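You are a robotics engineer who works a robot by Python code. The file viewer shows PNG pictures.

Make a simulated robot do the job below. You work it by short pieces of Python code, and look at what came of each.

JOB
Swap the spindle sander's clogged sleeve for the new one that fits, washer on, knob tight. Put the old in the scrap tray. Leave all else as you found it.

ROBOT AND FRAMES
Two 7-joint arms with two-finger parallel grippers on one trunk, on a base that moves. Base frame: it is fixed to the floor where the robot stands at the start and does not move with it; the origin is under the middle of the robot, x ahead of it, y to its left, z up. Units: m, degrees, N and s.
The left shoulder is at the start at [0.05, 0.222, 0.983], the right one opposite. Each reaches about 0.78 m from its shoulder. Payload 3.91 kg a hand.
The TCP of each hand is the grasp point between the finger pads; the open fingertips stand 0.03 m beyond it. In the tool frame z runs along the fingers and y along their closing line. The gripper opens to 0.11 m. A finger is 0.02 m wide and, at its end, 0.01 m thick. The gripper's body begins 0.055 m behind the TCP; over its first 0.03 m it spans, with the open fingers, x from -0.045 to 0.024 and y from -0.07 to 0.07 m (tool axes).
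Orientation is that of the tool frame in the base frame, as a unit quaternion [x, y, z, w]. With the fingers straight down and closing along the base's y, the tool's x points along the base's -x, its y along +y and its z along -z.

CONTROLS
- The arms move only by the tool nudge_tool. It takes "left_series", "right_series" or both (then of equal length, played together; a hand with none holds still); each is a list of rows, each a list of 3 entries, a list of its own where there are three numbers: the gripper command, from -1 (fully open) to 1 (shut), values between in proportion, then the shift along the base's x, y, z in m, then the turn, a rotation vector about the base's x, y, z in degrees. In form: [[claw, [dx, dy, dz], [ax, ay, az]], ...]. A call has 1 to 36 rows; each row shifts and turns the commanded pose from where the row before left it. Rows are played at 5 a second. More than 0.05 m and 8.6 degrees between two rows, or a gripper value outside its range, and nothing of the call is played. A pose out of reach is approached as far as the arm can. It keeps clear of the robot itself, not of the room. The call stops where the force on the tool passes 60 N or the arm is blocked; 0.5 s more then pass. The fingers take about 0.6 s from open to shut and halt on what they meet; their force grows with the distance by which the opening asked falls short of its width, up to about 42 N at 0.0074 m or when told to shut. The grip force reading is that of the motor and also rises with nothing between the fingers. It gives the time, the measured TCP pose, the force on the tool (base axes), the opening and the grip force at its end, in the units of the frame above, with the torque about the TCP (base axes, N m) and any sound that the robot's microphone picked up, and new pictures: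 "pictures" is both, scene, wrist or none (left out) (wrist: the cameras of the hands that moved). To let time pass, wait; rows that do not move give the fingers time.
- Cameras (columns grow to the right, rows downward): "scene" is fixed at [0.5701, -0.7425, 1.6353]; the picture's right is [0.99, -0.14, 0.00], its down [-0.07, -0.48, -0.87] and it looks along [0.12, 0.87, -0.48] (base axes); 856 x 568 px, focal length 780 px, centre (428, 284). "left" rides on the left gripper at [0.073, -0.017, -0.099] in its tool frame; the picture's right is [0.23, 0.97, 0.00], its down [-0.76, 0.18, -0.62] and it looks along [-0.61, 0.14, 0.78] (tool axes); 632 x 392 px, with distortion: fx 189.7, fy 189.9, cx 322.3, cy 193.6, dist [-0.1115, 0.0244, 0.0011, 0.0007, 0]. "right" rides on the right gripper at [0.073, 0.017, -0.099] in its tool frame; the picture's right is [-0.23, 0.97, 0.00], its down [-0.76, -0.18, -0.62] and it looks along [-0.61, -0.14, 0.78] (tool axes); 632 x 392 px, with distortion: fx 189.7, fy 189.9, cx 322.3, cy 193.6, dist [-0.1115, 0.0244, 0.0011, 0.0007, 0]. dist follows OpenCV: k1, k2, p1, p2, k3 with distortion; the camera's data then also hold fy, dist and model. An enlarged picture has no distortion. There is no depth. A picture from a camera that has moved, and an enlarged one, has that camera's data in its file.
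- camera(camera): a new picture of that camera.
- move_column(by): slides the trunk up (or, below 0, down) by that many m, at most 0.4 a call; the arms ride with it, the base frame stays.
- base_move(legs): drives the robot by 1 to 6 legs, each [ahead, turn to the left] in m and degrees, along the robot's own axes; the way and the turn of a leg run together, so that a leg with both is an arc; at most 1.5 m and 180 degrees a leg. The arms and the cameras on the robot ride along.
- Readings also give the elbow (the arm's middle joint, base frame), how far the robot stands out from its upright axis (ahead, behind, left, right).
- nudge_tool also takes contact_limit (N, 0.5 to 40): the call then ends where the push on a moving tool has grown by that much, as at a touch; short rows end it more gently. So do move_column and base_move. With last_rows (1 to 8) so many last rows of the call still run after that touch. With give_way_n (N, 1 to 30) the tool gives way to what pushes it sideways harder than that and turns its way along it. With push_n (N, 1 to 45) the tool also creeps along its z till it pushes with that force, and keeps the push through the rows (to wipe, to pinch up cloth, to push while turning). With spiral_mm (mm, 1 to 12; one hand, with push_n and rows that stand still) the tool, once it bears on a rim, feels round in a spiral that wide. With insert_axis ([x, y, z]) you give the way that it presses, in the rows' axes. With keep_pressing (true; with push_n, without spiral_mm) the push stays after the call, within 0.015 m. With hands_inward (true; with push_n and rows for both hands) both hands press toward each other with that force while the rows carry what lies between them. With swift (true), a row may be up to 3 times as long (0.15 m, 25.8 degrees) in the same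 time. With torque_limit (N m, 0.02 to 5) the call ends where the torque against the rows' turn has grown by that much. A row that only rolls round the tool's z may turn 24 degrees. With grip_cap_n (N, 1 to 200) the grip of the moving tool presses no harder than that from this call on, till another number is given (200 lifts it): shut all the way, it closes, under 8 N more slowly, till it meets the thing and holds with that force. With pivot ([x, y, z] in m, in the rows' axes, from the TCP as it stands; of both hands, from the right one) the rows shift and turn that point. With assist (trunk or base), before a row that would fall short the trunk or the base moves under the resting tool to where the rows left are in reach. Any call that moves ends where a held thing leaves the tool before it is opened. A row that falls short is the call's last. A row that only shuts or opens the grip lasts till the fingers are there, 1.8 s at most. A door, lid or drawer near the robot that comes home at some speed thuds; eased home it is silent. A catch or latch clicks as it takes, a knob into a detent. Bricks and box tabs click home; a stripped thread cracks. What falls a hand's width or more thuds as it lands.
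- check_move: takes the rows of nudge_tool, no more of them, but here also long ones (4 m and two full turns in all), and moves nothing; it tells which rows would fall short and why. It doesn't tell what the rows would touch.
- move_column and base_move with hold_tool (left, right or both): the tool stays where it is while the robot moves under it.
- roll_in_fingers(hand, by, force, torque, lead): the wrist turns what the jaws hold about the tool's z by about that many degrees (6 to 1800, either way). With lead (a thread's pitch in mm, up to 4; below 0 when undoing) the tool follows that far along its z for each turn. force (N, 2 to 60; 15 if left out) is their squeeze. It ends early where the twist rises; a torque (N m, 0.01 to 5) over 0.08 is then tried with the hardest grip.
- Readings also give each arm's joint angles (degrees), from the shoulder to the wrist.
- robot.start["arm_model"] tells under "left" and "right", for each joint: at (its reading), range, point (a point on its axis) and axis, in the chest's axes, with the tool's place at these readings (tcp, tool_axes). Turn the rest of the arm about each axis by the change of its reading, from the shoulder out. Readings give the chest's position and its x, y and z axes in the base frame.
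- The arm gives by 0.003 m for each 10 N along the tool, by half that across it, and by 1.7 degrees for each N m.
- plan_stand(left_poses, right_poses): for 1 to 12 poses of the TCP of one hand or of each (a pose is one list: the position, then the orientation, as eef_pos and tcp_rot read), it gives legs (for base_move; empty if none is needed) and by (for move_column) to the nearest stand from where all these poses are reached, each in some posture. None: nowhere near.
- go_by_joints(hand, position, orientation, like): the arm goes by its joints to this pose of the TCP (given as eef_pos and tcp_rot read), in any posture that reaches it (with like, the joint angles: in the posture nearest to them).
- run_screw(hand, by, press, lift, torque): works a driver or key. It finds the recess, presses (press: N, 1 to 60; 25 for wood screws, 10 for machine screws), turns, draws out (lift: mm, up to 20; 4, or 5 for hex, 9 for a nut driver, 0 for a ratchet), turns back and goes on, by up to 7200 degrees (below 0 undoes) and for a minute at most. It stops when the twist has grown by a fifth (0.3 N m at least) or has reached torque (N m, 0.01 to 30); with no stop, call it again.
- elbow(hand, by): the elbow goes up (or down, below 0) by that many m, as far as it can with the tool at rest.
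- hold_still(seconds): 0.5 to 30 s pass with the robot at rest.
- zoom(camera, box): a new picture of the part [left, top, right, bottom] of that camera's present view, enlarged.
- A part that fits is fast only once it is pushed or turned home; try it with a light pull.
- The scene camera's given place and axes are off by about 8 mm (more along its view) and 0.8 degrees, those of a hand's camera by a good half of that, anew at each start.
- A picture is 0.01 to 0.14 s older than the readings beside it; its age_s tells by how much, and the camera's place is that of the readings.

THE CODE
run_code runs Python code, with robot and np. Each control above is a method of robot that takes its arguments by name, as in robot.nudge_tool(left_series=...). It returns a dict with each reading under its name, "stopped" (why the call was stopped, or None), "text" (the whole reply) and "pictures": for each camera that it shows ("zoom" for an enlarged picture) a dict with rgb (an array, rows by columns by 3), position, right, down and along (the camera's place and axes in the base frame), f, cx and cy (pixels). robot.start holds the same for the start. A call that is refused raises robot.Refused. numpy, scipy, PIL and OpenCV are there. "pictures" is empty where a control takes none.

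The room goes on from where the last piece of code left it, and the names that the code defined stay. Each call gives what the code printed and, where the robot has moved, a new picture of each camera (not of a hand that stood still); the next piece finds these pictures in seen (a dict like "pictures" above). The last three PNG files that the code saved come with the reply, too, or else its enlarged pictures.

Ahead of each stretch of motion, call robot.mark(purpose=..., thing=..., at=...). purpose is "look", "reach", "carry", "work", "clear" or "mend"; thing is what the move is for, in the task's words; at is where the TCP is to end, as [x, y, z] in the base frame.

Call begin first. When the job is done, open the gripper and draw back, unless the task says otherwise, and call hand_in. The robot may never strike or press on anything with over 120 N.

Request:
begin()

```text
The code runs in /workdir/runs/start0.
time_s: 0.0
left_eef_pos: [0.391, 0.3903, 1.1131]
left_tcp_rot: [0.0, 1.0, 0.001, 0.0]
left_contact_force: [-0.3, -0.4, 0.3]
left_ft_torque: [-0.03, -0.01, 0.0]
left_grip_width: 0.11
left_grasp_force: 0.0
left_joint angles: [-16.5, 135.6, 34.5, 71.8, 130.3, -110.6, 10.2]
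left_elbow: [0.1285, 0.4218, 1.1927]
right_eef_pos: [0.4027, 0.0097, 1.1239]
right_tcp_rot: [0.0, 1.0, 0.0, 0.0]
right_contact_force: [-0.3, -0.8, -0.5]
right_ft_torque: [-0.02, -0.02, 0.02]
right_grip_width: 0.1099
right_grasp_force: 0.0
right_joint angles: [131.3, 1.8, -86.5, 55.9, -55.8, 115.2, -116.8]
right_elbow: [0.2727, -0.2116, 1.1807]
trunk travel left (down, up): [-0.225, 0.257]
robot x, y, heading: [0.0005, 0.0015, 0.1]
stands out: [0.449, 0.293, 0.493, 0.293]
chest position: [-0.0008, 0.0003, 0.984]
chest axes: [[1.0, 0.0, 0.0], [0.0, 1.0, 0.0], [0.0, 0.0, 1.0]]
at 0 s; pictures: scene, right, left
```

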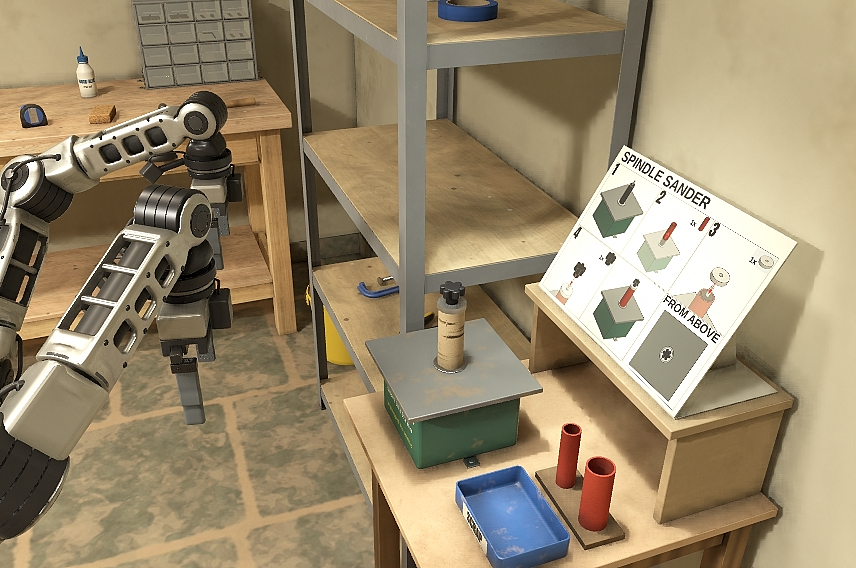

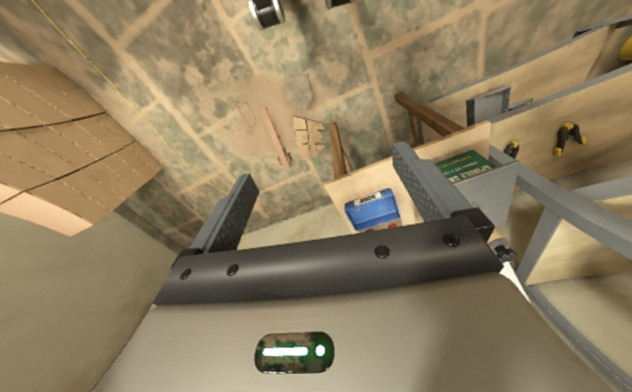

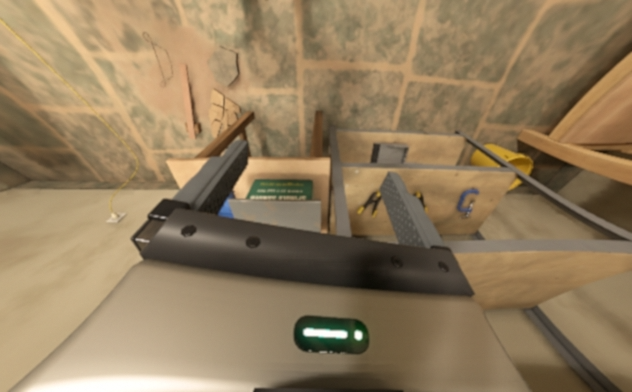

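```python
from PIL import Image
import cv2, json
def save(p,name):
    Image.fromarray(p['rgb'] if isinstance(p,dict) else p).save(name)
print(robot.start.keys())
for k,v in robot.start['pictures'].items():
    print(k,{a:b for a,b in v.items() if a!='rgb'})
print(robot.start['arm_model'])
Z={}
for n,b in dict(sign=[530,130,810,430],sander=[350,260,560,490],sleeves=[440,400,660,568]).items():
    r=robot.zoom(camera='scene',box=b)
    Z[n]=r['pictures']['zoom']; save(Z[n],n+'.png')
    print({a:b for a,b in Z[n].items() if a!='rgb'}, Z[n]['rgb'].shape)
```

```text
dict_keys(['stopped', 'text', 'time_s', 'left_eef_pos', 'left_tcp_rot', 'left_contact_force', 'left_ft_torque', 'left_grip_width', 'left_grasp_force', 'left_joint angles', 'left_elbow', 'right_eef_pos', 'right_tcp_rot', 'right_contact_force', 'right_ft_torque', 'right_grip_width', 'right_grasp_force', 'right_joint angles', 'right_elbow', 'trunk travel left (down, up)', 'robot x, y, heading', 'stands out', 'chest position', 'chest axes', 'pictures', 'arm_model'])
scene {'position': array([ 0.5701, -0.7425,  1.6353]), 'right': array([ 0.9899, -0.1416,  0.    ]), 'down': array([-0.0687, -0.4799, -0.8746]), 'along': array([ 0.1238,  0.8658, -0.4848]), 'f': 780.3, 'cx': 428.0, 'cy': 284.0, 'age_s': 0.061}
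right {'position': array([0.3307, 0.0249, 1.2224]), 'right': array([ 0.2273,  0.9738, -0.0013]), 'down': array([ 0.7624, -0.177 ,  0.6225]), 'along': array([ 0.6059, -0.1424, -0.7826]), 'f': 189.7, 'cx': 322.3, 'cy': 193.6, 'fy': 189.9, 'dist': array([-0.1115,  0.0244,  0.0011,  0.0007,  0.    ]), 'model': 'radial', 'age_s': 0.028}
left {'position': array([0.3194, 0.3716, 1.212 ]), 'right': array([-2.271e-01,  9.739e-01,  4.000e-04]), 'down': array([0.7623, 0.1774, 0.6224]), 'along': array([ 0.6061,  0.1416, -0.7826]), 'f': 189.7, 'cx': 322.3, 'cy': 193.6, 'fy': 189.9, 'dist': array([-0.1115,  0.0244,  0.0011,  0.0007,  0.    ]), 'model': 'radial', 'age_s': 0.035}
{'left': {'at': [-16.5, 135.61, 34.48, 71.85, 130.32, -110.6, 10.24], 'range': [[-66.0, 170.0], [-23.0, 147.0], [-147.0, 147.0], [2.0, 144.0], [-164.0, 164.0], [-115.0, 115.0], [-172.0, 172.0]], 'point': [[0.05, 0.1578, 0.0], [0.05, 0.2222, 0.0], [0.0681, 0.2847, 0.0612], [0.1284, 0.4223, 0.2068], [0.2116, 0.4228, 0.2514], [0.3919, 0.3902, 0.3203], [0.392, 0.3902, 0.2653]], 'axis': [[0.0, -1.0, 0.0], [0.9588, 0.0, -0.2839], [-0.2029, -0.6996, -0.6852], [0.3791, 0.589, -0.7137], [-0.9211, 0.1665, -0.3519], [-0.1778, -0.9841, 0.0], [0.0, 0.0, 1.0]], 'slides': [False, False, False, False, False, False, False], 'tcp': [0.392, 0.3902, 0.1303], 'tool_axes': [[-1.0, 0.0, 0.0], [0.0, 1.0, 0.0], [0.0, 0.0, -1.0]]}, 'right': {'at': [131.32, 1.85, -86.53, 55.88, -55.82, 115.16, -116.79], 'range': [[-66.0, 170.0], [-23.0, 147.0], [-147.0, 147.0], [2.0, 144.0], [-164.0, 164.0], [-115.0, 115.0], [-172.0, 172.0]], 'point': [[0.05, -0.1578, 0.0], [0.05, -0.2222, 0.0], [0.117, -0.2251, 0.0589], [0.2731, -0.2119, 0.1977], [0.3233, -0.1492, 0.2471], [0.4032, 0.009, 0.3304], [0.4033, 0.009, 0.2754]], 'axis': [[0.0, -1.0, 0.0], [0.6602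, 0.0, -0.7511], [0.7507, -0.0323, 0.6599], [-0.6605, -0.0604, 0.7484], [0.4081, 0.8078, 0.4254], [-0.8925, 0.4511, -0.0005], [0.0005, 0.0, -1.0]], 'slides': [False, False, False, False, False, False, False], 'tcp': [0.4033, 0.009, 0.1404], 'tool_axes': [[-1.0, 0.0005, -0.0005], [0.0005, 1.0, 0.0], [0.0005, 0.0, -1.0]]}}
{'position': array([ 0.5701, -0.7425,  1.6353]), 'right': array([ 0.9899, -0.1416,  0.    ]), 'down': array([-0.0687, -0.4799, -0.8746]), 'along': array([ 0.1238,  0.8658, -0.4848]), 'f': 1477.3, 'cx': 45.7, 'cy': 291.6, 'age_s': 0.061} (568, 856, 3)
{'position': array([ 0.5701, -0.7425,  1.6353]), 'right': array([ 0.9899, -0.1416,  0.    ]), 'down': array([-0.0687, -0.4799, -0.8746]), 'along': array([ 0.1238,  0.8658, -0.4848]), 'f': 1927.0, 'cx': 361.3, 'cy': 59.3, 'age_s': 0.061} (568, 856, 3)
{'position': array([ 0.5701, -0.7425,  1.6353]), 'right': array([ 0.9899, -0.1416,  0.    ]), 'down': array([-0.0687, -0.4799, -0.8746]), 'along': array([ 0.1238,  0.8658, -0.4848]), 'f': 2638.1, 'cx': 15.5, 'cy': -392.2, 'age_s': 0.061} (568, 856, 3)
at 0 s; pictures: sign.png, sander.png, sleeves.png
```

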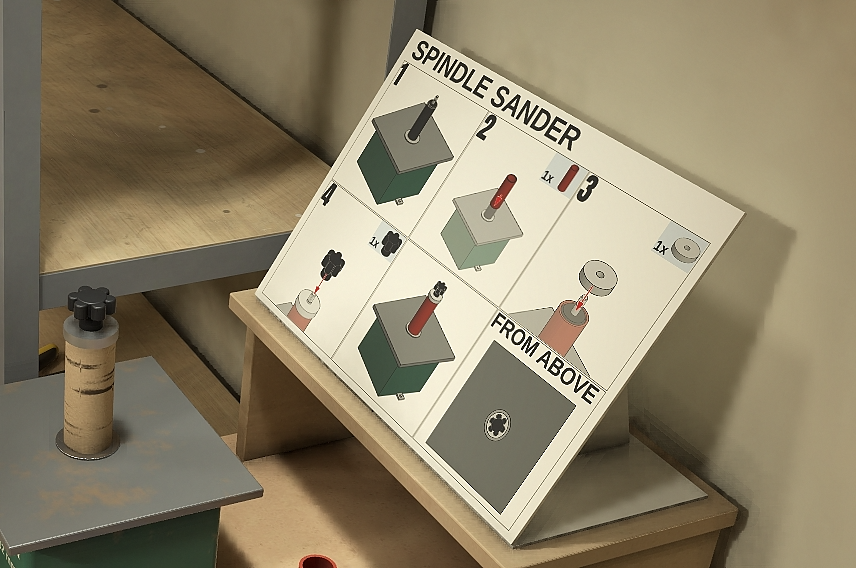

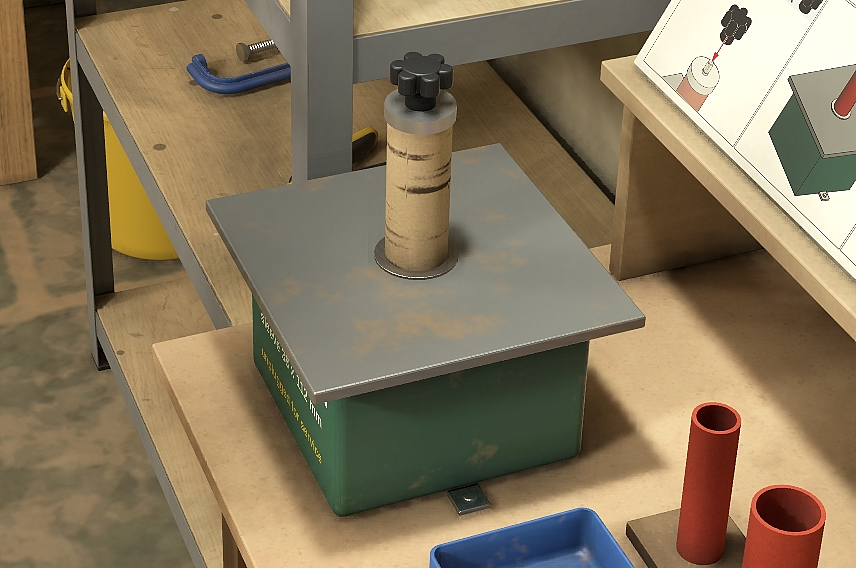

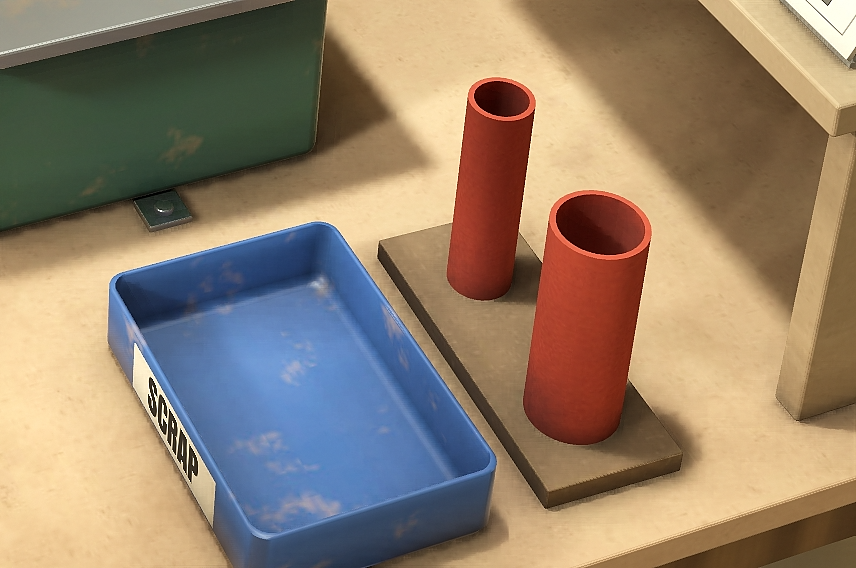

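```python
for n,(c,b) in dict(knob=('scene',[400,270,510,385]),label=('left',[225,160,345,240]),sign2=('scene',[550,230,740,400])).items():
    r=robot.zoom(camera=c,box=b)
    Z[n]=r['pictures']['zoom']; save(Z[n],n+'.png')
    print({a:b for a,b in Z[n].items() if a!='rgb'}, Z[n]['rgb'].shape)
```

```text
{'position': array([ 0.5701, -0.7425,  1.6353]), 'right': array([ 0.9899, -0.1416,  0.    ]), 'down': array([-0.0687, -0.4799, -0.8746]), 'along': array([ 0.1238,  0.8658, -0.4848]), 'f': 3853.9, 'cx': 294.6, 'cy': 69.1, 'age_s': 0.061} (568, 856, 3)
{'position': array([0.3194, 0.3716, 1.212 ]), 'right': array([-2.271e-01,  9.739e-01,  4.000e-04]), 'down': array([0.7623, 0.1774, 0.6224]), 'along': array([ 0.6061,  0.1416, -0.7826]), 'f': 891.9, 'cx': 499.7, 'cy': 163.4, 'age_s': 0.035} (389, 632, 3)
{'position': array([ 0.5701, -0.7425,  1.6353]), 'right': array([ 0.9899, -0.1416,  0.    ]), 'down': array([-0.0687, -0.4799, -0.8746]), 'along': array([ 0.1238,  0.8658, -0.4848]), 'f': 2607.1, 'cx': -297.0, 'cy': 180.4, 'age_s': 0.061} (568, 856, 3)
at 0 s; pictures: knob.png, label.png, sign2.png
```

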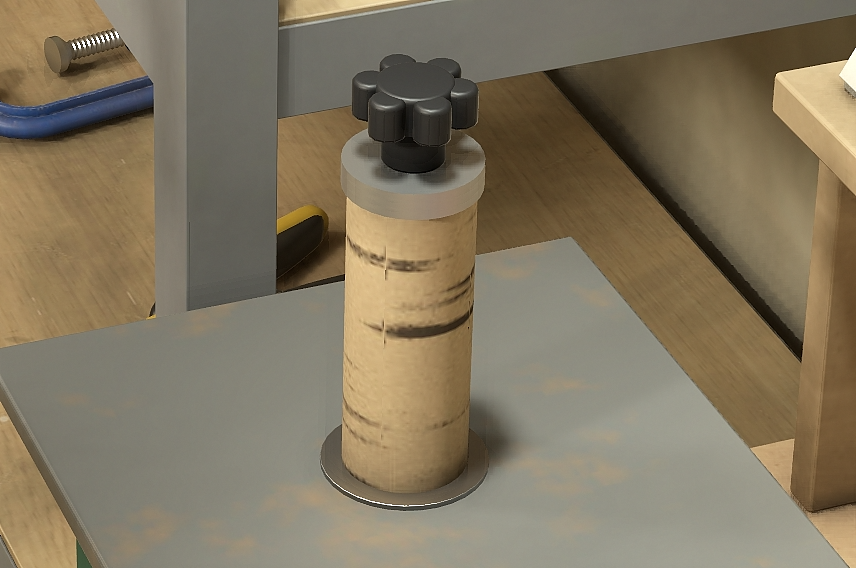

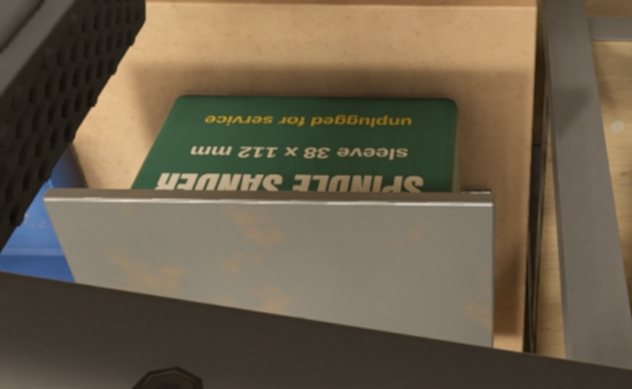

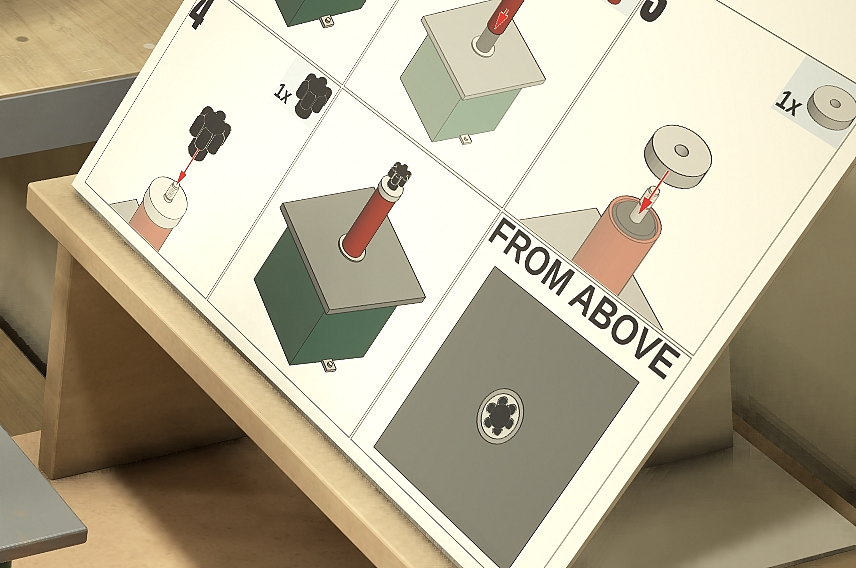

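```python
def ray(p,u,v):
    if 'dist' in p and p.get('dist') is not None and np.any(p['dist']):
        K=np.array([[p['f'],0,p['cx']],[0,p.get('fy',p['f']),p['cy']],[0,0,1.]])
        x,y=cv2.undistortPointsIter(np.array([[[u,v]]],float),K,np.array(p['dist'],float),None,None,(3,100,1e-9))[0,0]
    else:
        x=(u-p['cx'])/p['f']; y=(v-p['cy'])/p.get('fy',p['f'])
    d=p['along']+x*p['right']+y*p['down']
    return np.array(p['position']),d/np.linalg.norm(d)
def proj(p,P):
    P=np.atleast_2d(P)-p['position']
    c=np.stack([P@p['right'],P@p['down'],P@p['along']],1)
    x=c[:,0]/c[:,2];y=c[:,1]/c[:,2]
    if 'dist' in p and p.get('dist') is not None:
        k1,k2,p1,p2,k3=p['dist'];r2=x*x+y*y;s=1+k1*r2+k2*r2**2+k3*r2**3
        x,y=x*s+2*p1*x*y+p2*(r2+2*x*x),y*s+p1*(r2+2*y*y)+2*p2*x*y
    return np.stack([p['cx']+p['f']*x,p['cy']+p.get('fy',p['f'])*y],1)
def tri(*rays):
    A=np.zeros((3,3));b=np.zeros(3)
    for o,d in rays:
        M=np.eye(3)-np.outer(d,d);A+=M;b+=M@o
    P=np.linalg.solve(A,b)
    return P,[round(float(np.linalg.norm(np.cross(P-o,d))),4) for o,d in rays]
def onz(p,u,v,z):
    o,d=ray(p,u,v);return o+d*(z-o[2])/d[2]
np.set_printoptions(precision=4,suppress=True)
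print(tri(ray(Z['label'],45,198),ray(Z['sander'],314,393)))
print(tri(ray(Z['label'],493,205),ray(Z['sander'],207,202)))
for n,(c,b) in dict(r1=('right',[310,150,440,250]),r2=('right',[420,120,560,300]),l1=('left',[150,100,360,240])).items():
    r=robot.zoom(camera=c,box=b)
    Z[n]=r['pictures']['zoom']; save(Z[n],n+'.png')
```

```text
(array([0.6734, 0.2107, 0.8602]), [0.0042, 0.0042])
(array([0.6234, 0.4397, 0.8604]), [0.0032, 0.0032])
at 0 s; pictures: r1.png, r2.png, l1.png
```

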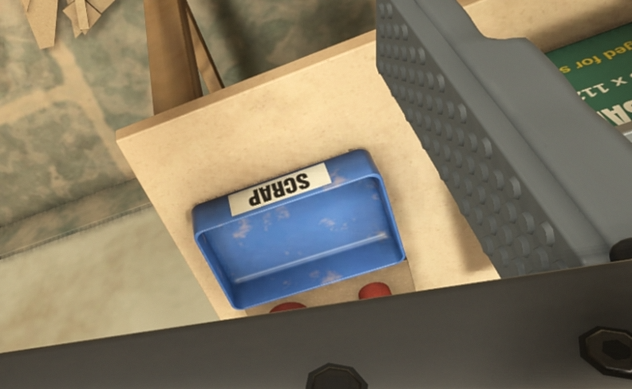

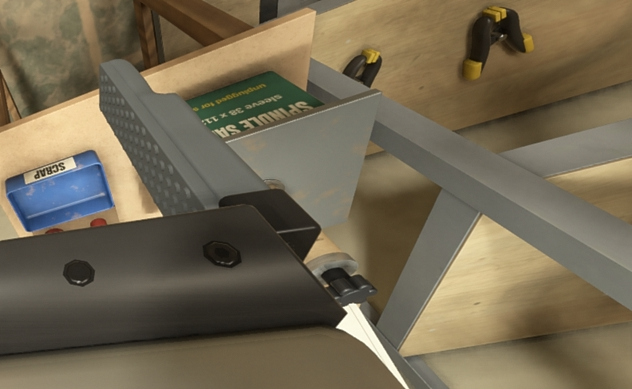

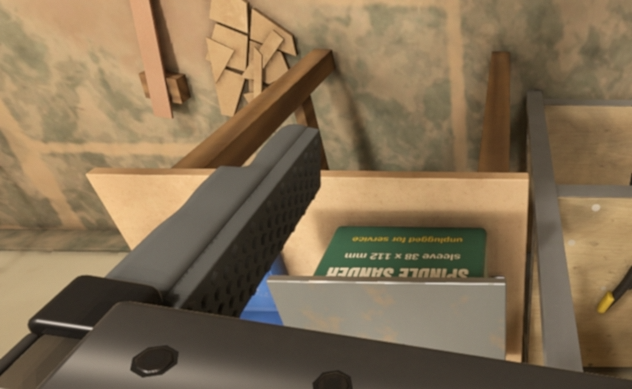

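```python
S0=robot.start['pictures']['scene']
print('sander tbl y+ front', tri(ray(Z['label'],493,205),ray(Z['sander'],207,202),ray(Z['r2'],382,94)))
print('sander tbl y+ back', tri(ray(Z['sander'],499,144),ray(Z['r2'],346,221)))
print('bench front y+', tri(ray(Z['sander'],153,345),ray(Z['r2'],315,14),ray(Z['l1'],529,179)))
print('bench front y-', tri(ray(Z['r1'],117,141),ray(Z['l1'],87,175)))
print('knob', tri(ray(Z['knob'],415,80),ray(Z['r2'],355,296)))
print('tray corner', tri(ray(Z['sleeves'],115,277),ray(Z['r1'],378,174)))
print('tray corner', tri(ray(Z['sleeves'],322,224),ray(Z['r1'],405,260)))
print('tray corner', tri(ray(Z['sleeves'],494,466),ray(Z['r1'],237,308)))
print('tray corner', tri(ray(Z['sleeves'],258,537),ray(Z['r1'],197,235)))
for z in (0.86,):
    for uv in [(207,202),(314,393),(644,318),(499,144),(416,256)]:
        print(onz(Z['sander'],*uv,z))
```

```text
sander tbl y+ front (array([0.6241, 0.4392, 0.8601]), [0.0033, 0.0033, 0.0014])
sander tbl y+ back (array([0.8524, 0.4879, 0.8614]), [0.0021, 0.0021])
bench front y+ (array([0.5784, 0.4549, 0.7218]), [0.0043, 0.0042, 0.0047])
bench front y- (array([ 0.6953, -0.0542,  0.7092]), [0.0017, 0.0017])
knob (array([0.7667, 0.3513, 1.0138]), [0.0015, 0.0015])
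tray corner (array([0.7441, 0.1616, 0.7657]), [0.0041, 0.0041])
tray corner (array([0.8495, 0.1839, 0.7676]), [0.0015, 0.0015])
tray corner (array([0.8848, 0.0262, 0.7668]), [0.0032, 0.0032])
tray corner (array([0.7764, 0.0027, 0.7677]), [0.0029, 0.0029])
[0.6258 0.4448 0.86  ]
[0.6769 0.2155 0.86  ]
[0.9046 0.2625 0.86  ]
[0.8539 0.4941 0.86  ]
[0.7658 0.3552 0.86  ]
at 0 s; pictures: none, as the robot has not moved
```

```python
def depth(p,P): return float((np.array(P)-p['position'])@p['along'])
zs=Z['sleeves']
for zb in (0.72,0.73,0.735):
  for nm,top,bot,w in [('narrow',(501.5,99),(480.5,278),68),('wide',(600,224),(572,410),104)]:
    B=onz(zs,*bot,zb); o,d=ray(zs,*top)
    t=((B-o)[:2]@d[:2])/(d[:2]@d[:2]); T=o+t*d
    print(zb,nm,B,T,'len',round(T[2]-zb,4),'dia',round(w*depth(zs,T)/zs['f'],4))
zk=Z['knob']
B=onz(zk,405,462,0.862); print('ring',B, 168*depth(zk,B)/zk['f'])
def zat(p,u,v,xy):
    o,d=ray(p,u,v); t=((np.array(xy)-o[:2])@d[:2])/(d[:2]@d[:2]); return o+t*d
for nm,uv,w in [('sleeve mid',(409,320),129),('washer top',(413,160),144),('washer bot',(412.5,186),144),('knob top',(415,80),127),('hub',(413,155),64)]:
    T=zat(zk,*uv,B[:2]); print(nm,T,round(w*depth(zk,T)/zk['f'],4))
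for nm,uv in dict(b1=(345,400),b2=(777,510),b3=(661,524),b4=(531,373)).items(): print(nm,onz(S0,*uv,0.722))
for n,(c,b) in dict(post=('scene',[290,0,660,420]),r3=('right',[380,20,632,330]),l2=('left',[290,100,632,392])).items():
    r=robot.zoom(camera=c,box=b)
    Z[n]=r['pictures']['zoom']; save(Z[n],n+'.png')
```

```text
0.72 narrow [0.9337 0.1883 0.72  ] [0.934  0.1881 0.832 ] len 0.112 dia 0.032
0.72 wide [0.9502 0.0987 0.72  ] [0.9509 0.0984 0.8331] len 0.1131 dia 0.0459
0.73 narrow [0.9297 0.1781 0.73  ] [0.93   0.178  0.8408] len 0.1108 dia 0.0316
0.73 wide [0.946  0.0895 0.73  ] [0.9467 0.0892 0.8419] len 0.1119 dia 0.0454
0.735 narrow [0.9277 0.173  0.735 ] [0.928  0.1729 0.8452] len 0.1102 dia 0.0314
0.735 wide [0.9439 0.0849 0.735 ] [0.9446 0.0846 0.8462] len 0.1112 dia 0.0451
ring [0.7657 0.3526 0.862 ] 0.05872962769971501
sleeve mid [0.7662 0.3525 0.9209] 0.0441
washer top [0.7666 0.3524 0.9843] 0.0481
washer bot [0.7666 0.3524 0.9742] 0.0483
knob top [0.7668 0.3524 1.0149] 0.042
hub [0.7666 0.3524 0.9863] 0.0214
b1 [0.5824 0.46   0.722 ]
b2 [1.2465 0.0784 0.722 ]
b3 [1.0526 0.0764 0.722 ]
b4 [0.9554 0.4955 0.722 ]
at 0 s; pictures: post.png, r3.png, l2.png
```

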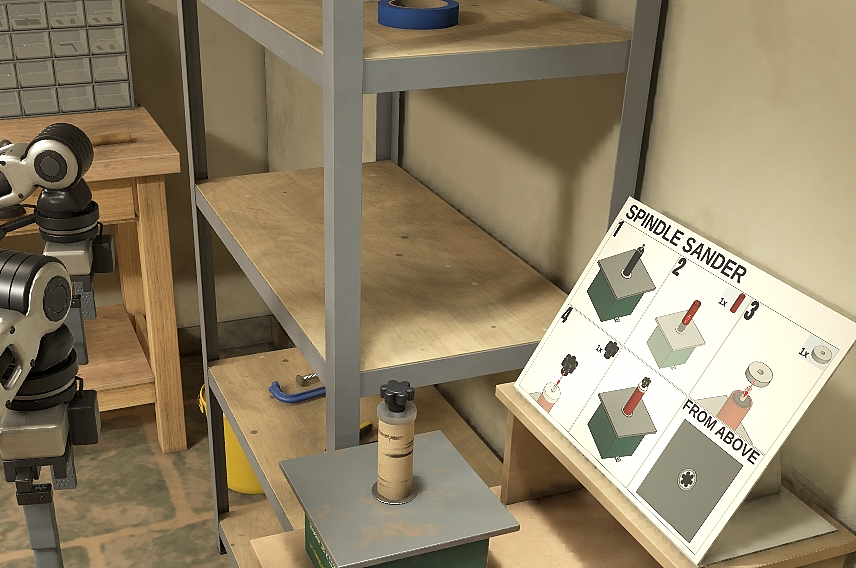

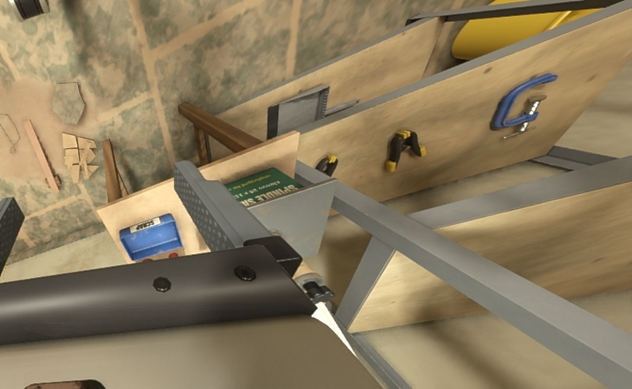

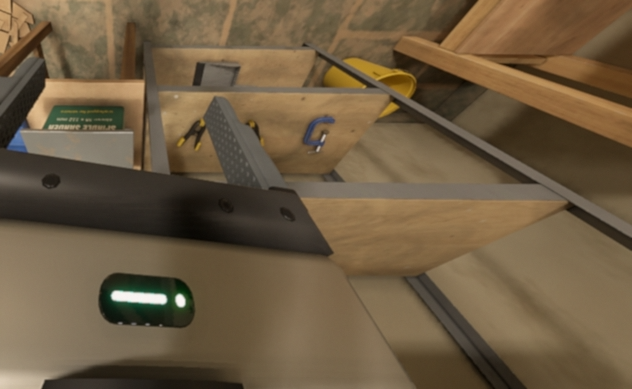

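```python
from scipy.spatial.transform import Rotation as Rot
from scipy.optimize import least_squares
SP=np.array([0.765,0.352,0]);TH=np.radians(12.2)
U=np.array([np.cos(TH),np.sin(TH),0]);V=np.array([-np.sin(TH),np.cos(TH),0])
def uv(P): P=np.array(P); return np.array([(P-SP)@U,(P-SP)@V,P[2]])
def W(u,v,z): return SP+u*U+v*V+np.array([0,0,z])
P,e=tri(ray(Z['post'],361,371),ray(Z['r2'],481,213)); print(P,e,uv(P))
P2,e=tri(ray(Z['post'],361,392),ray(Z['r2'],441,189)); print(P2,e,uv(P2))
for u_ in (326,333,361): 
    q=onz(Z['post'],u_,372,P[2]); print(u_,q,uv(q))
q=zat(Z['post'],363,62,P[:2]);print('upper shelf',q)
# sign stand
b=onz(S0,661,524,0.722); t=zat(S0,669,440,b[:2]); print(uv(b),uv(t))
for p_ in [(526,286),(669,433),(795,397),(540,284),(675,417)]:
    print(p_,uv(onz(S0,*p_,t[2]+0.012)))
for nm,p_ in dict(wide=[0.946,0.0895,0.73],narrow=[0.93,0.178,0.73],t1=[0.7441,0.1616,0.7657],t2=[0.8495,0.1839,0.7676],t3=[0.8848,0.0262,0.7668],t4=[0.7764,0.0027,0.7677],b1=[0.5824,0.46,0.722],b2=[0.6953,-0.0542,0.7092]).items(): print(nm,uv(p_))
qd=[0,1,0,0]
def pose(P,yaw=12.2): return list(map(float,P))+list((Rot.from_euler('z',yaw,degrees=True)*Rot.from_quat(qd)).as_quat())
r=robot.plan_stand(left_poses=[pose(W(0,0,1.03)),pose(W(0,0,1.09))],right_poses=[pose(W(0,0,0.97)),pose(W(0,0,1.14)),pose([0.946,0.0895,0.83]),pose([0.81,0.09,0.83])])
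print(r)
```

```text
[0.7455 0.516  0.949 ] [0.0022, 0.0022] [0.0156 0.1644 0.949 ]
[0.7448 0.5136 0.9134] [0.0056, 0.0056] [0.0144 0.1622 0.9134]
326 [0.6981 0.5245 0.949 ] [-0.0289  0.1828  0.949 ]
333 [0.7076 0.5232 0.949 ] [-0.0199  0.1794  0.949 ]
361 [0.7456 0.5177 0.949 ] [0.0161 0.1661 0.949 ]
upper shelf [0.7484 0.5156 1.3646]
[ 0.2229 -0.3301  0.722 ] [ 0.2141 -0.3222  0.886 ]
(526, 286) [0.216 0.145 0.898]
(669, 433) [ 0.2132 -0.3206  0.898 ]
(795, 397) [ 0.447  -0.3162  0.898 ]
(540, 284) [0.2452 0.1427 0.898 ]
(675, 417) [ 0.2436 -0.2928  0.898 ]
wide [ 0.1214 -0.2948  0.73  ]
narrow [ 0.1245 -0.2049  0.73  ]
t1 [-0.0607 -0.1817  0.7657]
t2 [ 0.0471 -0.1822  0.7676]
t3 [ 0.0482 -0.3438  0.7668]
t4 [-0.0627 -0.3438  0.7677]
b1 [-0.1557  0.1441  0.722 ]
b2 [-0.154  -0.3823  0.7092]
{'stopped': None, 'text': 'legs: [[0.0, 36.9], [0.375, 0.0], [0.0, -6.9]]\nby: 0.2', 'legs': [[0.0, 36.9], [0.375, 0.0], [0.0, -6.9]], 'by': 0.2, 'pictures': {}}
at 0 s; pictures: scene
```

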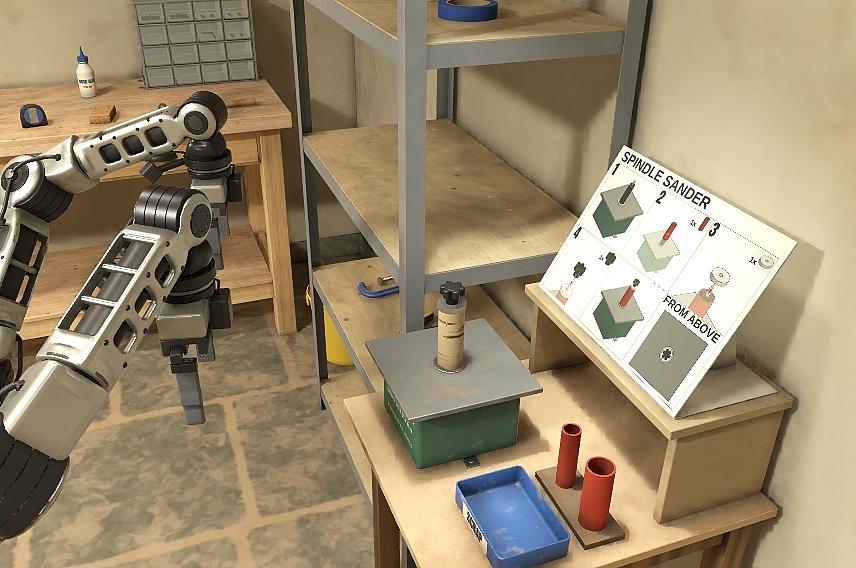

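```python
print(uv(onz(Z['post'],197,185,0.949)))
for n,(c,b) in dict(f1=('right',[200,40,400,190]),f2=('left',[120,10,340,160]),f3=('right',[180,0,420,100])).items():
    r=robot.zoom(camera=c,box=b)
    Z[n]=r['pictures']['zoom']; save(Z[n],n+'.png')
R0=robot.start['pictures']['right'];L0=robot.start['pictures']['left']
for p_ in [(262,108),(288,165),(293,117),(322,122),(325,150),(300,148),(335,124),(400,95),(267,25)]:
    q=onz(R0,*p_,0); print(p_,q,uv(q))
```

```text
[-0.0204  1.0339  0.949 ]
(262, 108) [ 0.5293 -0.4087  0.    ] [-0.3911 -0.6938  0.    ]
(288, 165) [ 0.9565 -0.3834  0.    ] [ 0.0318 -0.7593  0.    ]
(293, 117) [ 0.6311 -0.2377  0.    ] [-0.2555 -0.5481  0.    ]
(322, 122) [ 0.7053 -0.0663  0.    ] [-0.1467 -0.3962  0.    ]
(325, 150) [ 0.9019 -0.0906  0.    ] [ 0.0403 -0.4616  0.    ]
(300, 148) [ 0.847  -0.2568  0.    ] [-0.0485 -0.6123  0.    ]
(335, 124) [0.7369 0.0125 0.    ] [-0.0992 -0.3259  0.    ]
(400, 95) [0.6431 0.4311 0.    ] [-0.1024  0.1031  0.    ]
(267, 25) [ 0.1417 -0.2233  0.    ] [-0.7308 -0.4306  0.    ]
at 0 s; pictures: f1.png, f2.png, f3.png
```

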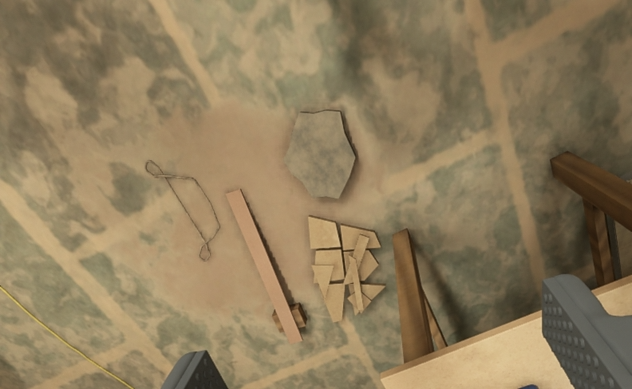

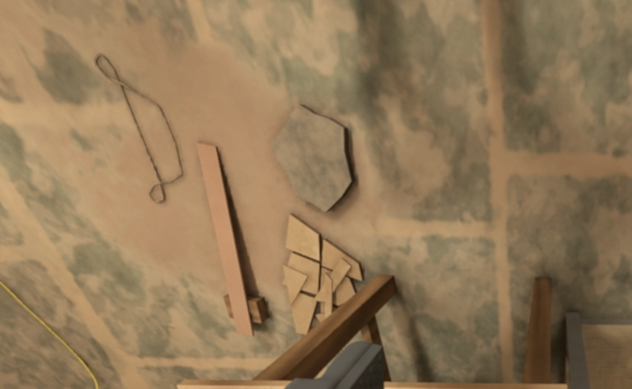

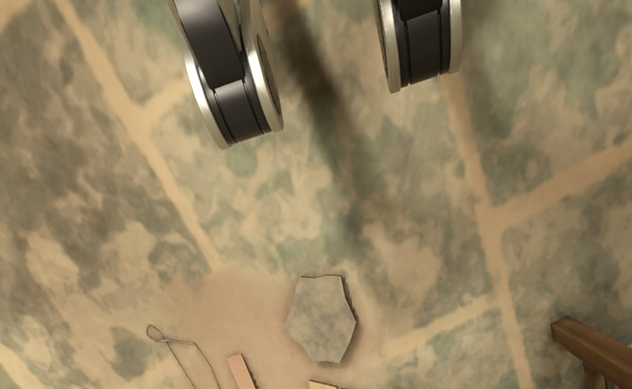

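```python
for p_ in [(298,113),(341,111),(356,157),(333,198),(286,168)]:
    q=onz(Z['f1'],*p_,0.01); print(p_,q,uv(q))
AM=robot.start['arm_model']
def fk(hand,q,allp=False):
    m=AM[hand]; R=np.eye(3); t=np.zeros(3); pts=[]
    for i in range(7):
        a=np.array(m['axis'][i]);p=np.array(m['point'][i])
        pts.append(R@p+t)
        Ri=Rot.from_rotvec(a/np.linalg.norm(a)*np.radians(q[i]-m['at'][i])).as_matrix()
        t=t+R@(p-Ri@p); R=R@Ri
    T=R@np.array(m['tcp'])+t; A=R@np.array(m['tool_axes']).T
    return (T,A,pts) if allp else (T,A)
def Rd(yaw): return Rot.from_euler('z',yaw,degrees=True)*Rot.from_quat([0,1,0,0])
def ik(hand,P,R,q0,chest,head,w=0.002):
    Rc=Rot.from_euler('z',head,degrees=True)
    p=Rc.inv().apply(np.array(P)-chest); A=(Rc.inv()*R).as_matrix()
    rg=np.array(AM[hand]['range']); q0=np.clip(q0,rg[:,0]+3.01,rg[:,1]-3.01)
    def f(q):
        T,B=fk(hand,q)
        return np.r_[(T-p)*100,Rot.from_matrix(B@A.T).as_rotvec()*30,(q-q0)*w]
    s=least_squares(f,q0,bounds=(rg[:,0]+3,rg[:,1]-3))
    T,B,pts=fk(hand,s.x,True)
    return s.x,np.linalg.norm(T-p),[Rc.apply(x)+chest for x in pts]
for (bu,bv,hd,cz) in [(-0.48,-0.10,25,1.18),(-0.47,-0.08,22,1.18),(-0.47,-0.12,25,1.18),(-0.47,-0.12,25,1.22)]:
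    ch=W(bu,bv,cz); print('stand',bu,bv,hd,ch)
    for hand,Ps in dict(left=[W(0,0,1.025),W(0,0,1.09),W(-0.2,0.15,1.1)],right=[W(0,0,1.0),W(0,0,0.96),W(0,0,1.14),W(-0.06,-0.07,0.89),W(-0.01,-0.26,0.83),W(0.121,-0.295,0.83),W(0.121,-0.295,0.9)]).items():
        q=np.array(AM[hand]['at'])
        for P in Ps:
            q,e,pts=ik(hand,P,Rd(12.2),q,ch,hd)
            print(' ',hand,uv(P),np.round(q),round(e,4),'elb',uv(pts[3]))
```

```text
(298, 113) [ 0.401  -0.1809  0.01  ] [-0.4684 -0.4439  0.01  ]
(341, 111) [ 0.4201 -0.082   0.01  ] [-0.4289 -0.3513  0.01  ]
(356, 157) [ 0.5201 -0.0723  0.01  ] [-0.329 -0.363  0.01 ]
(333, 198) [ 0.5982 -0.1547  0.01  ] [-0.2701 -0.46    0.01  ]
(286, 168) [ 0.504 -0.249  0.01 ] [-0.3821 -0.5323  0.01  ]
stand -0.48 -0.1 25 [0.317  0.1528 1.18  ]
  left [0.    0.    1.025] [-63. 144.  67. 108. 108. -65.  53.] 0.1201 elb [-0.2939  0.3343  1.2872]
  left [0.   0.   1.09] [-63. 144.  75. 105. 110. -73.  52.] 0.113 elb [-0.2945  0.3334  1.2899]
  left [-0.2   0.15  1.1 ] [-54. 128.  73. 126. 115. -88.  57.] 0.0 elb [-0.372   0.382   1.2921]
  right [0. 0. 1.] [ 102.    9. -106.   75.  -75.   80. -105.] 0.0 elb [-0.0909 -0.2703  1.2346]
  right [0.   0.   0.96] [  98.    9. -108.   75.  -78.   76. -104.] 0.0 elb [-0.0882 -0.2672  1.2145]
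  right [0.   0.   1.14] [ 114.    8.  -98.   66.  -67.   95. -109.] 0.0 elb [-0.1106 -0.2646  1.2966]
  right [-0.06 -0.07  0.89] [  93.   22. -113.   99.  -91.   68.  -91.] 0.0 elb [-0.0855 -0.3369  1.187 ]
  right [-0.01 -0.26  0.83] [  90.   50. -121.  100.  -96.   59. -116.] 0.0 elb [-0.1352 -0.4728  1.1696]
  right [ 0.121 -0.295  0.83 ] [  83.   39. -112.   60.  -81.   64. -147.] 0.0 elb [-0.109  -0.4196  1.142 ]
  right [ 0.121 -0.295  0.9  ] [  91.   43. -111.   67.  -81.   72. -145.] 0.0 elb [-0.1144 -0.4372  1.1777]
stand -0.47 -0.08 22 [0.3225 0.1745 1.18  ]
  left [0.    0.    1.025] [-63. 144.  67. 109. 108. -65.  57.] 0.1103 elb [-0.2615  0.3439  1.2873]
  left [0.   0.   1.09] [-63. 144.  76. 106. 111. -74.  56.] 0.1033 elb [-0.2621  0.343   1.2901]
  left [-0.2   0.15  1.1 ] [-53. 126.  75. 131. 116. -88.  64.] 0.0 elb [-0.3447  0.3999  1.2907]
  right [0. 0. 1.] [ 102.    9. -105.   78.  -75.   80. -105.] 0.0 elb [-0.0907 -0.2701  1.2364]
  right [0.   0.   0.96] [  98.    9. -108.   78.  -78.   76. -104.] 0.0 elb [-0.0878 -0.2669  1.2163]
  right [0.   0.   1.14] [ 114.    8.  -97.   70.  -66.   95. -109.] 0.0 elb [-0.1104 -0.2649  1.2984]
  right [-0.06 -0.07  0.89] [  93.   22. -113.  101.  -91.   68.  -92.] 0.0 elb [-0.0883 -0.3366  1.187 ]
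  right [-0.01 -0.26  0.83] [  90.   50. -121.  100.  -96.   59. -118.] 0.0 elb [-0.1435 -0.468   1.1692]
  right [ 0.121 -0.295  0.83 ] [  83.   37. -112.   59.  -81.   65. -149.] 0.0 elb [-0.1134 -0.4122  1.141 ]
  right [ 0.121 -0.295  0.9  ] [  91.   41. -111.   66.  -81.   72. -147.] 0.0 elb [-0.1191 -0.4295  1.1771]
stand -0.47 -0.12 25 [0.331  0.1354 1.18  ]
  left [0.    0.    1.025] [-63. 144.  66. 107. 108. -66.  52.] 0.104 elb [-0.2839  0.3143  1.2871]
  left [0.   0.   1.09] [-63. 144.  75. 104. 111. -75.  52.] 0.0971 elb [-0.2845  0.3134  1.2899]
  left [-0.2   0.15  1.1 ] [-54. 123.  74. 128. 114. -90.  55.] 0.0 elb [-0.3818  0.3742  1.2806]
  right [0. 0. 1.] [ 102.    6. -106.   73.  -75.   80. -103.] 0.0 elb [-0.0836 -0.2727  1.2347]
  right [0.   0.   0.96] [  98.    6. -108.   73.  -77.   76. -103.] 0.0 elb [-0.0811 -0.2695  1.2144]
  right [0.   0.   1.14] [ 114.    4.  -98.   64.  -66.   95. -108.] 0.0 elb [-0.1039 -0.2673  1.2969]
  right [-0.06 -0.07  0.89] [  93.   19. -113.   98.  -90.   68.  -89.] 0.0 elb [-0.0741 -0.3374  1.1879]
  right [-0.01 -0.26  0.83] [  91.   47. -122.  102.  -97.   59. -111.] 0.0 elb [-0.1174 -0.4808  1.1718]
  right [ 0.121 -0.295  0.83 ] [  84.   38. -113.   63.  -82.   64. -143.] 0.0 elb [-0.0971 -0.4362  1.1457]
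  right [ 0.121 -0.295  0.9  ] [  92.   42. -112.   70.  -81.   71. -141.] 0.0 elb [-0.1025 -0.4533  1.1813]
stand -0.47 -0.12 25 [0.331  0.1354 1.22  ]
  left [0.    0.    1.025] [-63. 144.  61. 109. 106. -60.  52.] 0.1125 elb [-0.2837  0.3151  1.3254]
  left [0.   0.   1.09] [-63. 144.  70. 106. 109. -70.  52.] 0.1003 elb [-0.2841  0.3139  1.3282]
  left [-0.2   0.15  1.1 ] [-54. 123.  66. 130. 109. -83.  55.] 0.0 elb [-0.3796  0.3745  1.3178]
  right [0. 0. 1.] [  98.    6. -108.   73.  -77.   76. -103.] 0.0 elb [-0.081  -0.2697  1.2537]
  right [0.   0.   0.96] [  94.    5. -110.   71.  -80.   73. -103.] 0.0 elb [-0.0803 -0.2648  1.2322]
  right [0.   0.   1.14] [ 110.    6. -100.   69.  -69.   91. -106.] 0.0 elb [-0.096  -0.2721  1.3195]
  right [-0.06 -0.07  0.89] [  89.   17. -115.   94.  -94.   65.  -89.] 0.0 elb [-0.0742 -0.3299  1.2048]
  right [-0.01 -0.26  0.83] [  86.   44. -124.   97.  -99.   54. -111.] 0.0 elb [-0.1112 -0.4677  1.193 ]
  right [ 0.121 -0.295  0.83 ] [  79.   35. -113.   57.  -82.   60. -145.] 0.0 elb [-0.0959 -0.4223  1.1617]
  right [ 0.121 -0.295  0.9  ] [  87.   40. -113.   67.  -82.   67. -142.] 0.0 elb [-0.0993 -0.4448  1.2012]
at 0 s; pictures: none, as the robot has not moved
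```

```python
def show(r,h='right'):
    print('stopped',r['stopped'],'t',r['time_s'])
    for k in ['eef_pos','tcp_rot','contact_force','ft_torque','grip_width','grasp_force','joint angles','elbow']:
        print(' ',k,r.get(h+'_'+k))
    print('  base',r.get('robot x, y, heading'),'chest',r.get('chest position'))
robot.mark(purpose='reach',thing='spindle sander knob',at=[0.634,0.415,1.124])
r=robot.move_column(by=0.18,hold_tool='right'); show(r)
r=robot.base_move(legs=[[0.06,46],[0.30,-16]]); print(r['text'])
last=r
```

```text
stopped None t 3.3
  eef_pos [0.4039, 0.0086, 1.1233]
  tcp_rot [0.001, 1.0, 0.0, 0.0]
  contact_force [-0.4, 0.6, 0.0]
  ft_torque [0.02, -0.01, 0.02]
  grip_width 0.1099
  grasp_force 0.1
  joint angles [116.4, 12.1, -94.4, 88.2, -64.3, 92.2, -104.3]
  elbow [0.3144, -0.2664, 1.2958]
  base [0.0005, 0.0015, 0.1] chest [0.0005, -0.0, 1.1637]
time_s: 7.7
left_eef_pos: [0.4242, 0.7416, 1.2928]
left_tcp_rot: [-0.262, 0.965, 0.0, 0.0]
left_contact_force: [-0.1, -0.3, -0.9]
left_ft_torque: [-0.03, 0.01, 0.03]
left_grip_width: 0.11
left_grasp_force: 0.0
left_joint angles: [-16.6, 135.5, 34.7, 71.8, 130.2, -110.7, 10.3]
left_elbow: [0.1789, 0.6354, 1.3695]
right_eef_pos: [0.6286, 0.4199, 1.1232]
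right_tcp_rot: [-0.263, 0.965, 0.0, 0.0]
right_contact_force: [0.1, 0.0, 0.0]
right_ft_torque: [-0.03, 0.03, -0.01]
right_grip_width: 0.1099
right_grasp_force: 0.1
right_joint angles: [116.5, 12.2, -94.3, 88.4, -64.2, 92.3, -104.2]
right_elbow: [0.692, 0.1392, 1.2958]
trunk travel left (down, up): [-0.405, 0.077]
robot x, y, heading: [0.2863, 0.2045, 30.8]
stands out: [0.448, 0.293, 0.494, 0.322]
chest position: [0.2854, 0.2066, 1.163]
chest axes: [[0.8609, 0.5087, -0.0003], [-0.5087, 0.8609, 0.0], [0.0003, 0.0001, 1.0]]
at 8 s; pictures: scene, right, left
```

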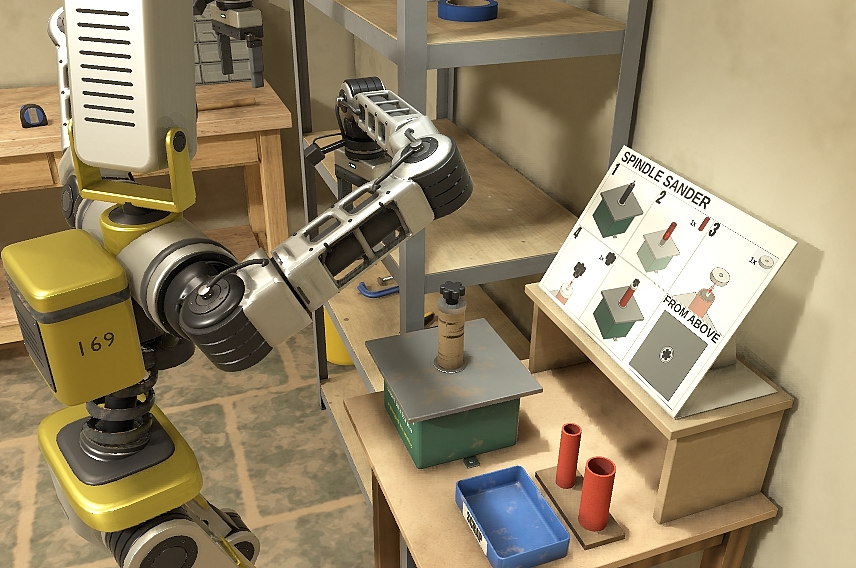

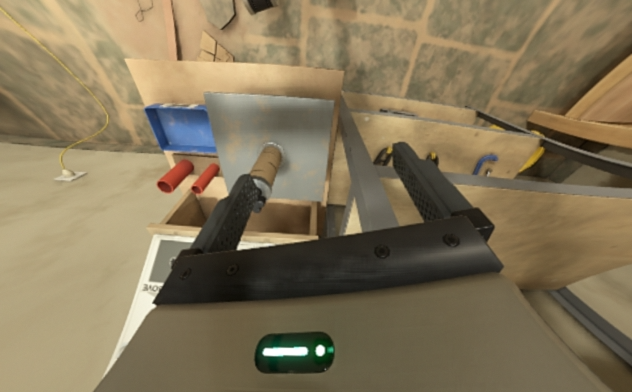

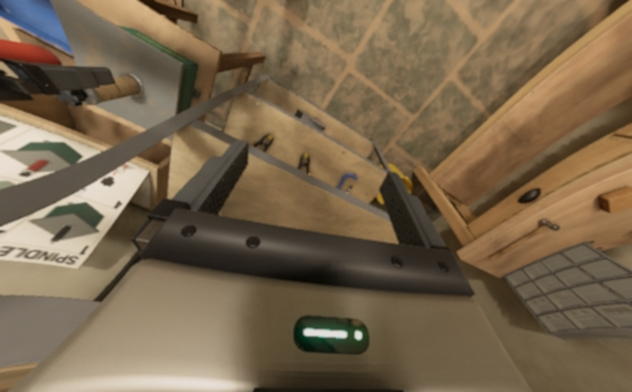

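```python
ST={}
def zm(n,c,b,sv=True):
    r=robot.zoom(camera=c,box=[int(round(x)) for x in b]); p=r['pictures']['zoom']
    p['tcp']=np.array(last['right_eef_pos']); p['rot']=np.array(last['right_tcp_rot']); p['cam']=c
    Z[n]=p
    if sv: save(p,n+'.png')
    return p
A0=seen['right']; print({a:b for a,b in A0.items() if a!='rgb'})
zm('a1','right',[190,80,350,220]); zm('a2','right',[135,95,245,205]); zm('a3','left',[0,150,190,290])
for P in [(397,60),(443,64),(463,87),(432,105),(387,101),(367,78)]:
    q=onz(Z['knob'],*P,1.0145)-onz(Z['knob'],415,82.5,1.0145); print(np.round(np.degrees(np.arctan2(q[1],q[0])),1),np.linalg.norm(q))
```

```text
{'position': array([0.5576, 0.3954, 1.2221]), 'right': array([-0.2999,  0.954 , -0.0006]), 'down': array([0.7455, 0.2348, 0.6237]), 'along': array([ 0.5952,  0.1866, -0.7817]), 'f': 189.7, 'cx': 322.3, 'cy': 193.6, 'fy': 189.9, 'dist': array([-0.1115,  0.0244,  0.0011,  0.0007,  0.    ]), 'model': 'radial', 'age_s': 0.024}
101.8 0.016372071778102164
44.4 0.015907021218127773
-19.1 0.01602385635351018
-79.3 0.01592436780062056
-135.6 0.015635565010334255
160.9 0.016091084384114444
at 8 s; pictures: a1.png, a2.png, a3.png
```

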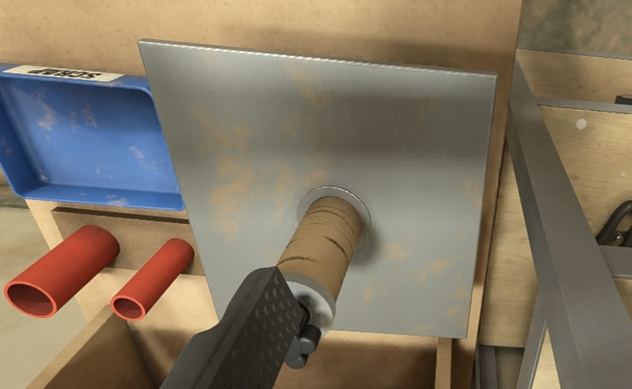

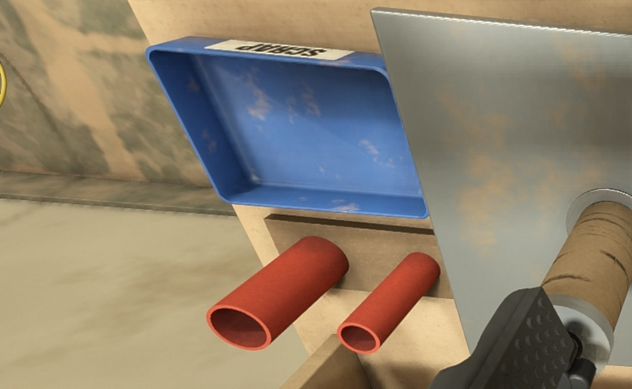

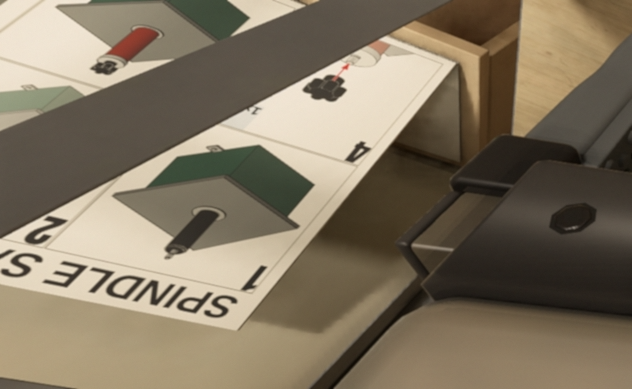

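```python
def toolpts(p,pts):
    R=Rot.from_quat(p['rot']); return R.apply(np.array(pts))+p['tcp']
def overlay(p,segs,name,scale=1,col=(0,255,0)):
    im=p['rgb'].copy()
    if scale!=1: im=cv2.resize(im,None,fx=scale,fy=scale,interpolation=cv2.INTER_CUBIC)
    for s in segs:
        q=(proj(p,s)+0.5)*scale-0.5
        cv2.polylines(im,[np.round(q*16).astype(np.int32)],False,col,1,cv2.LINE_AA,4)
    save(im,name)
for n,b,sg in [('fa',[200,160,290,260],-1),('fb',[380,130,480,230],1)]:
    p=zm(n,'right',b,False); print(p['f'],p['cx'],p['cy'],p['rgb'].shape)
    y=sg*0.055
    overlay(p,[toolpts(p,[[0.01,y,-0.03],[0.01,y,0.03],[-0.01,y,0.03],[-0.01,y,-0.03]]),toolpts(p,[[0.01,y,0.03],[0.01,y+sg*0.01,0.03],[0.01,y+sg*0.01,0.0]])],n+'.png',2)
for uvp in [(139,41),(497,75),(466,337)]:
    print(uv(onz(Z['a1'],*uvp,0.86)))
print(tri(ray(Z['a1'],139,42),ray(Z['sander'],314,393),ray(Z['label'],45,198)))
print(tri(ray(Z['a1'],497,76),ray(Z['sander'],207,202),ray(Z['label'],493,205)))
print(tri(ray(Z['a1'],466,337),ray(Z['sander'],499,144)))
print(tri(ray(Z['a2'],239,328),ray(Z['sleeves'],600,224)))
print(tri(ray(Z['a2'],359,338),ray(Z['sleeves'],501.5,99)))
```

```text
698.3 614.9 130.4 (389, 632, 3)
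679.6 -96.6 249.0 (389, 632, 3)
[-0.1185 -0.1222  0.86  ]
[-0.1198  0.115   0.86  ]
[0.1176 0.116  0.86  ]
(array([0.6739, 0.2096, 0.861 ]), [0.0018, 0.0038, 0.0049])
(array([0.6237, 0.4395, 0.8605]), [0.0005, 0.0031, 0.0033])
(array([0.8529, 0.4894, 0.863 ]), [0.0001, 0.0001])
(array([0.9435, 0.0813, 0.8499]), [0.0005, 0.0005])
(array([0.9268, 0.1689, 0.8491]), [0.0005, 0.0005])
at 8 s; pictures: fa.png, fb.png
```

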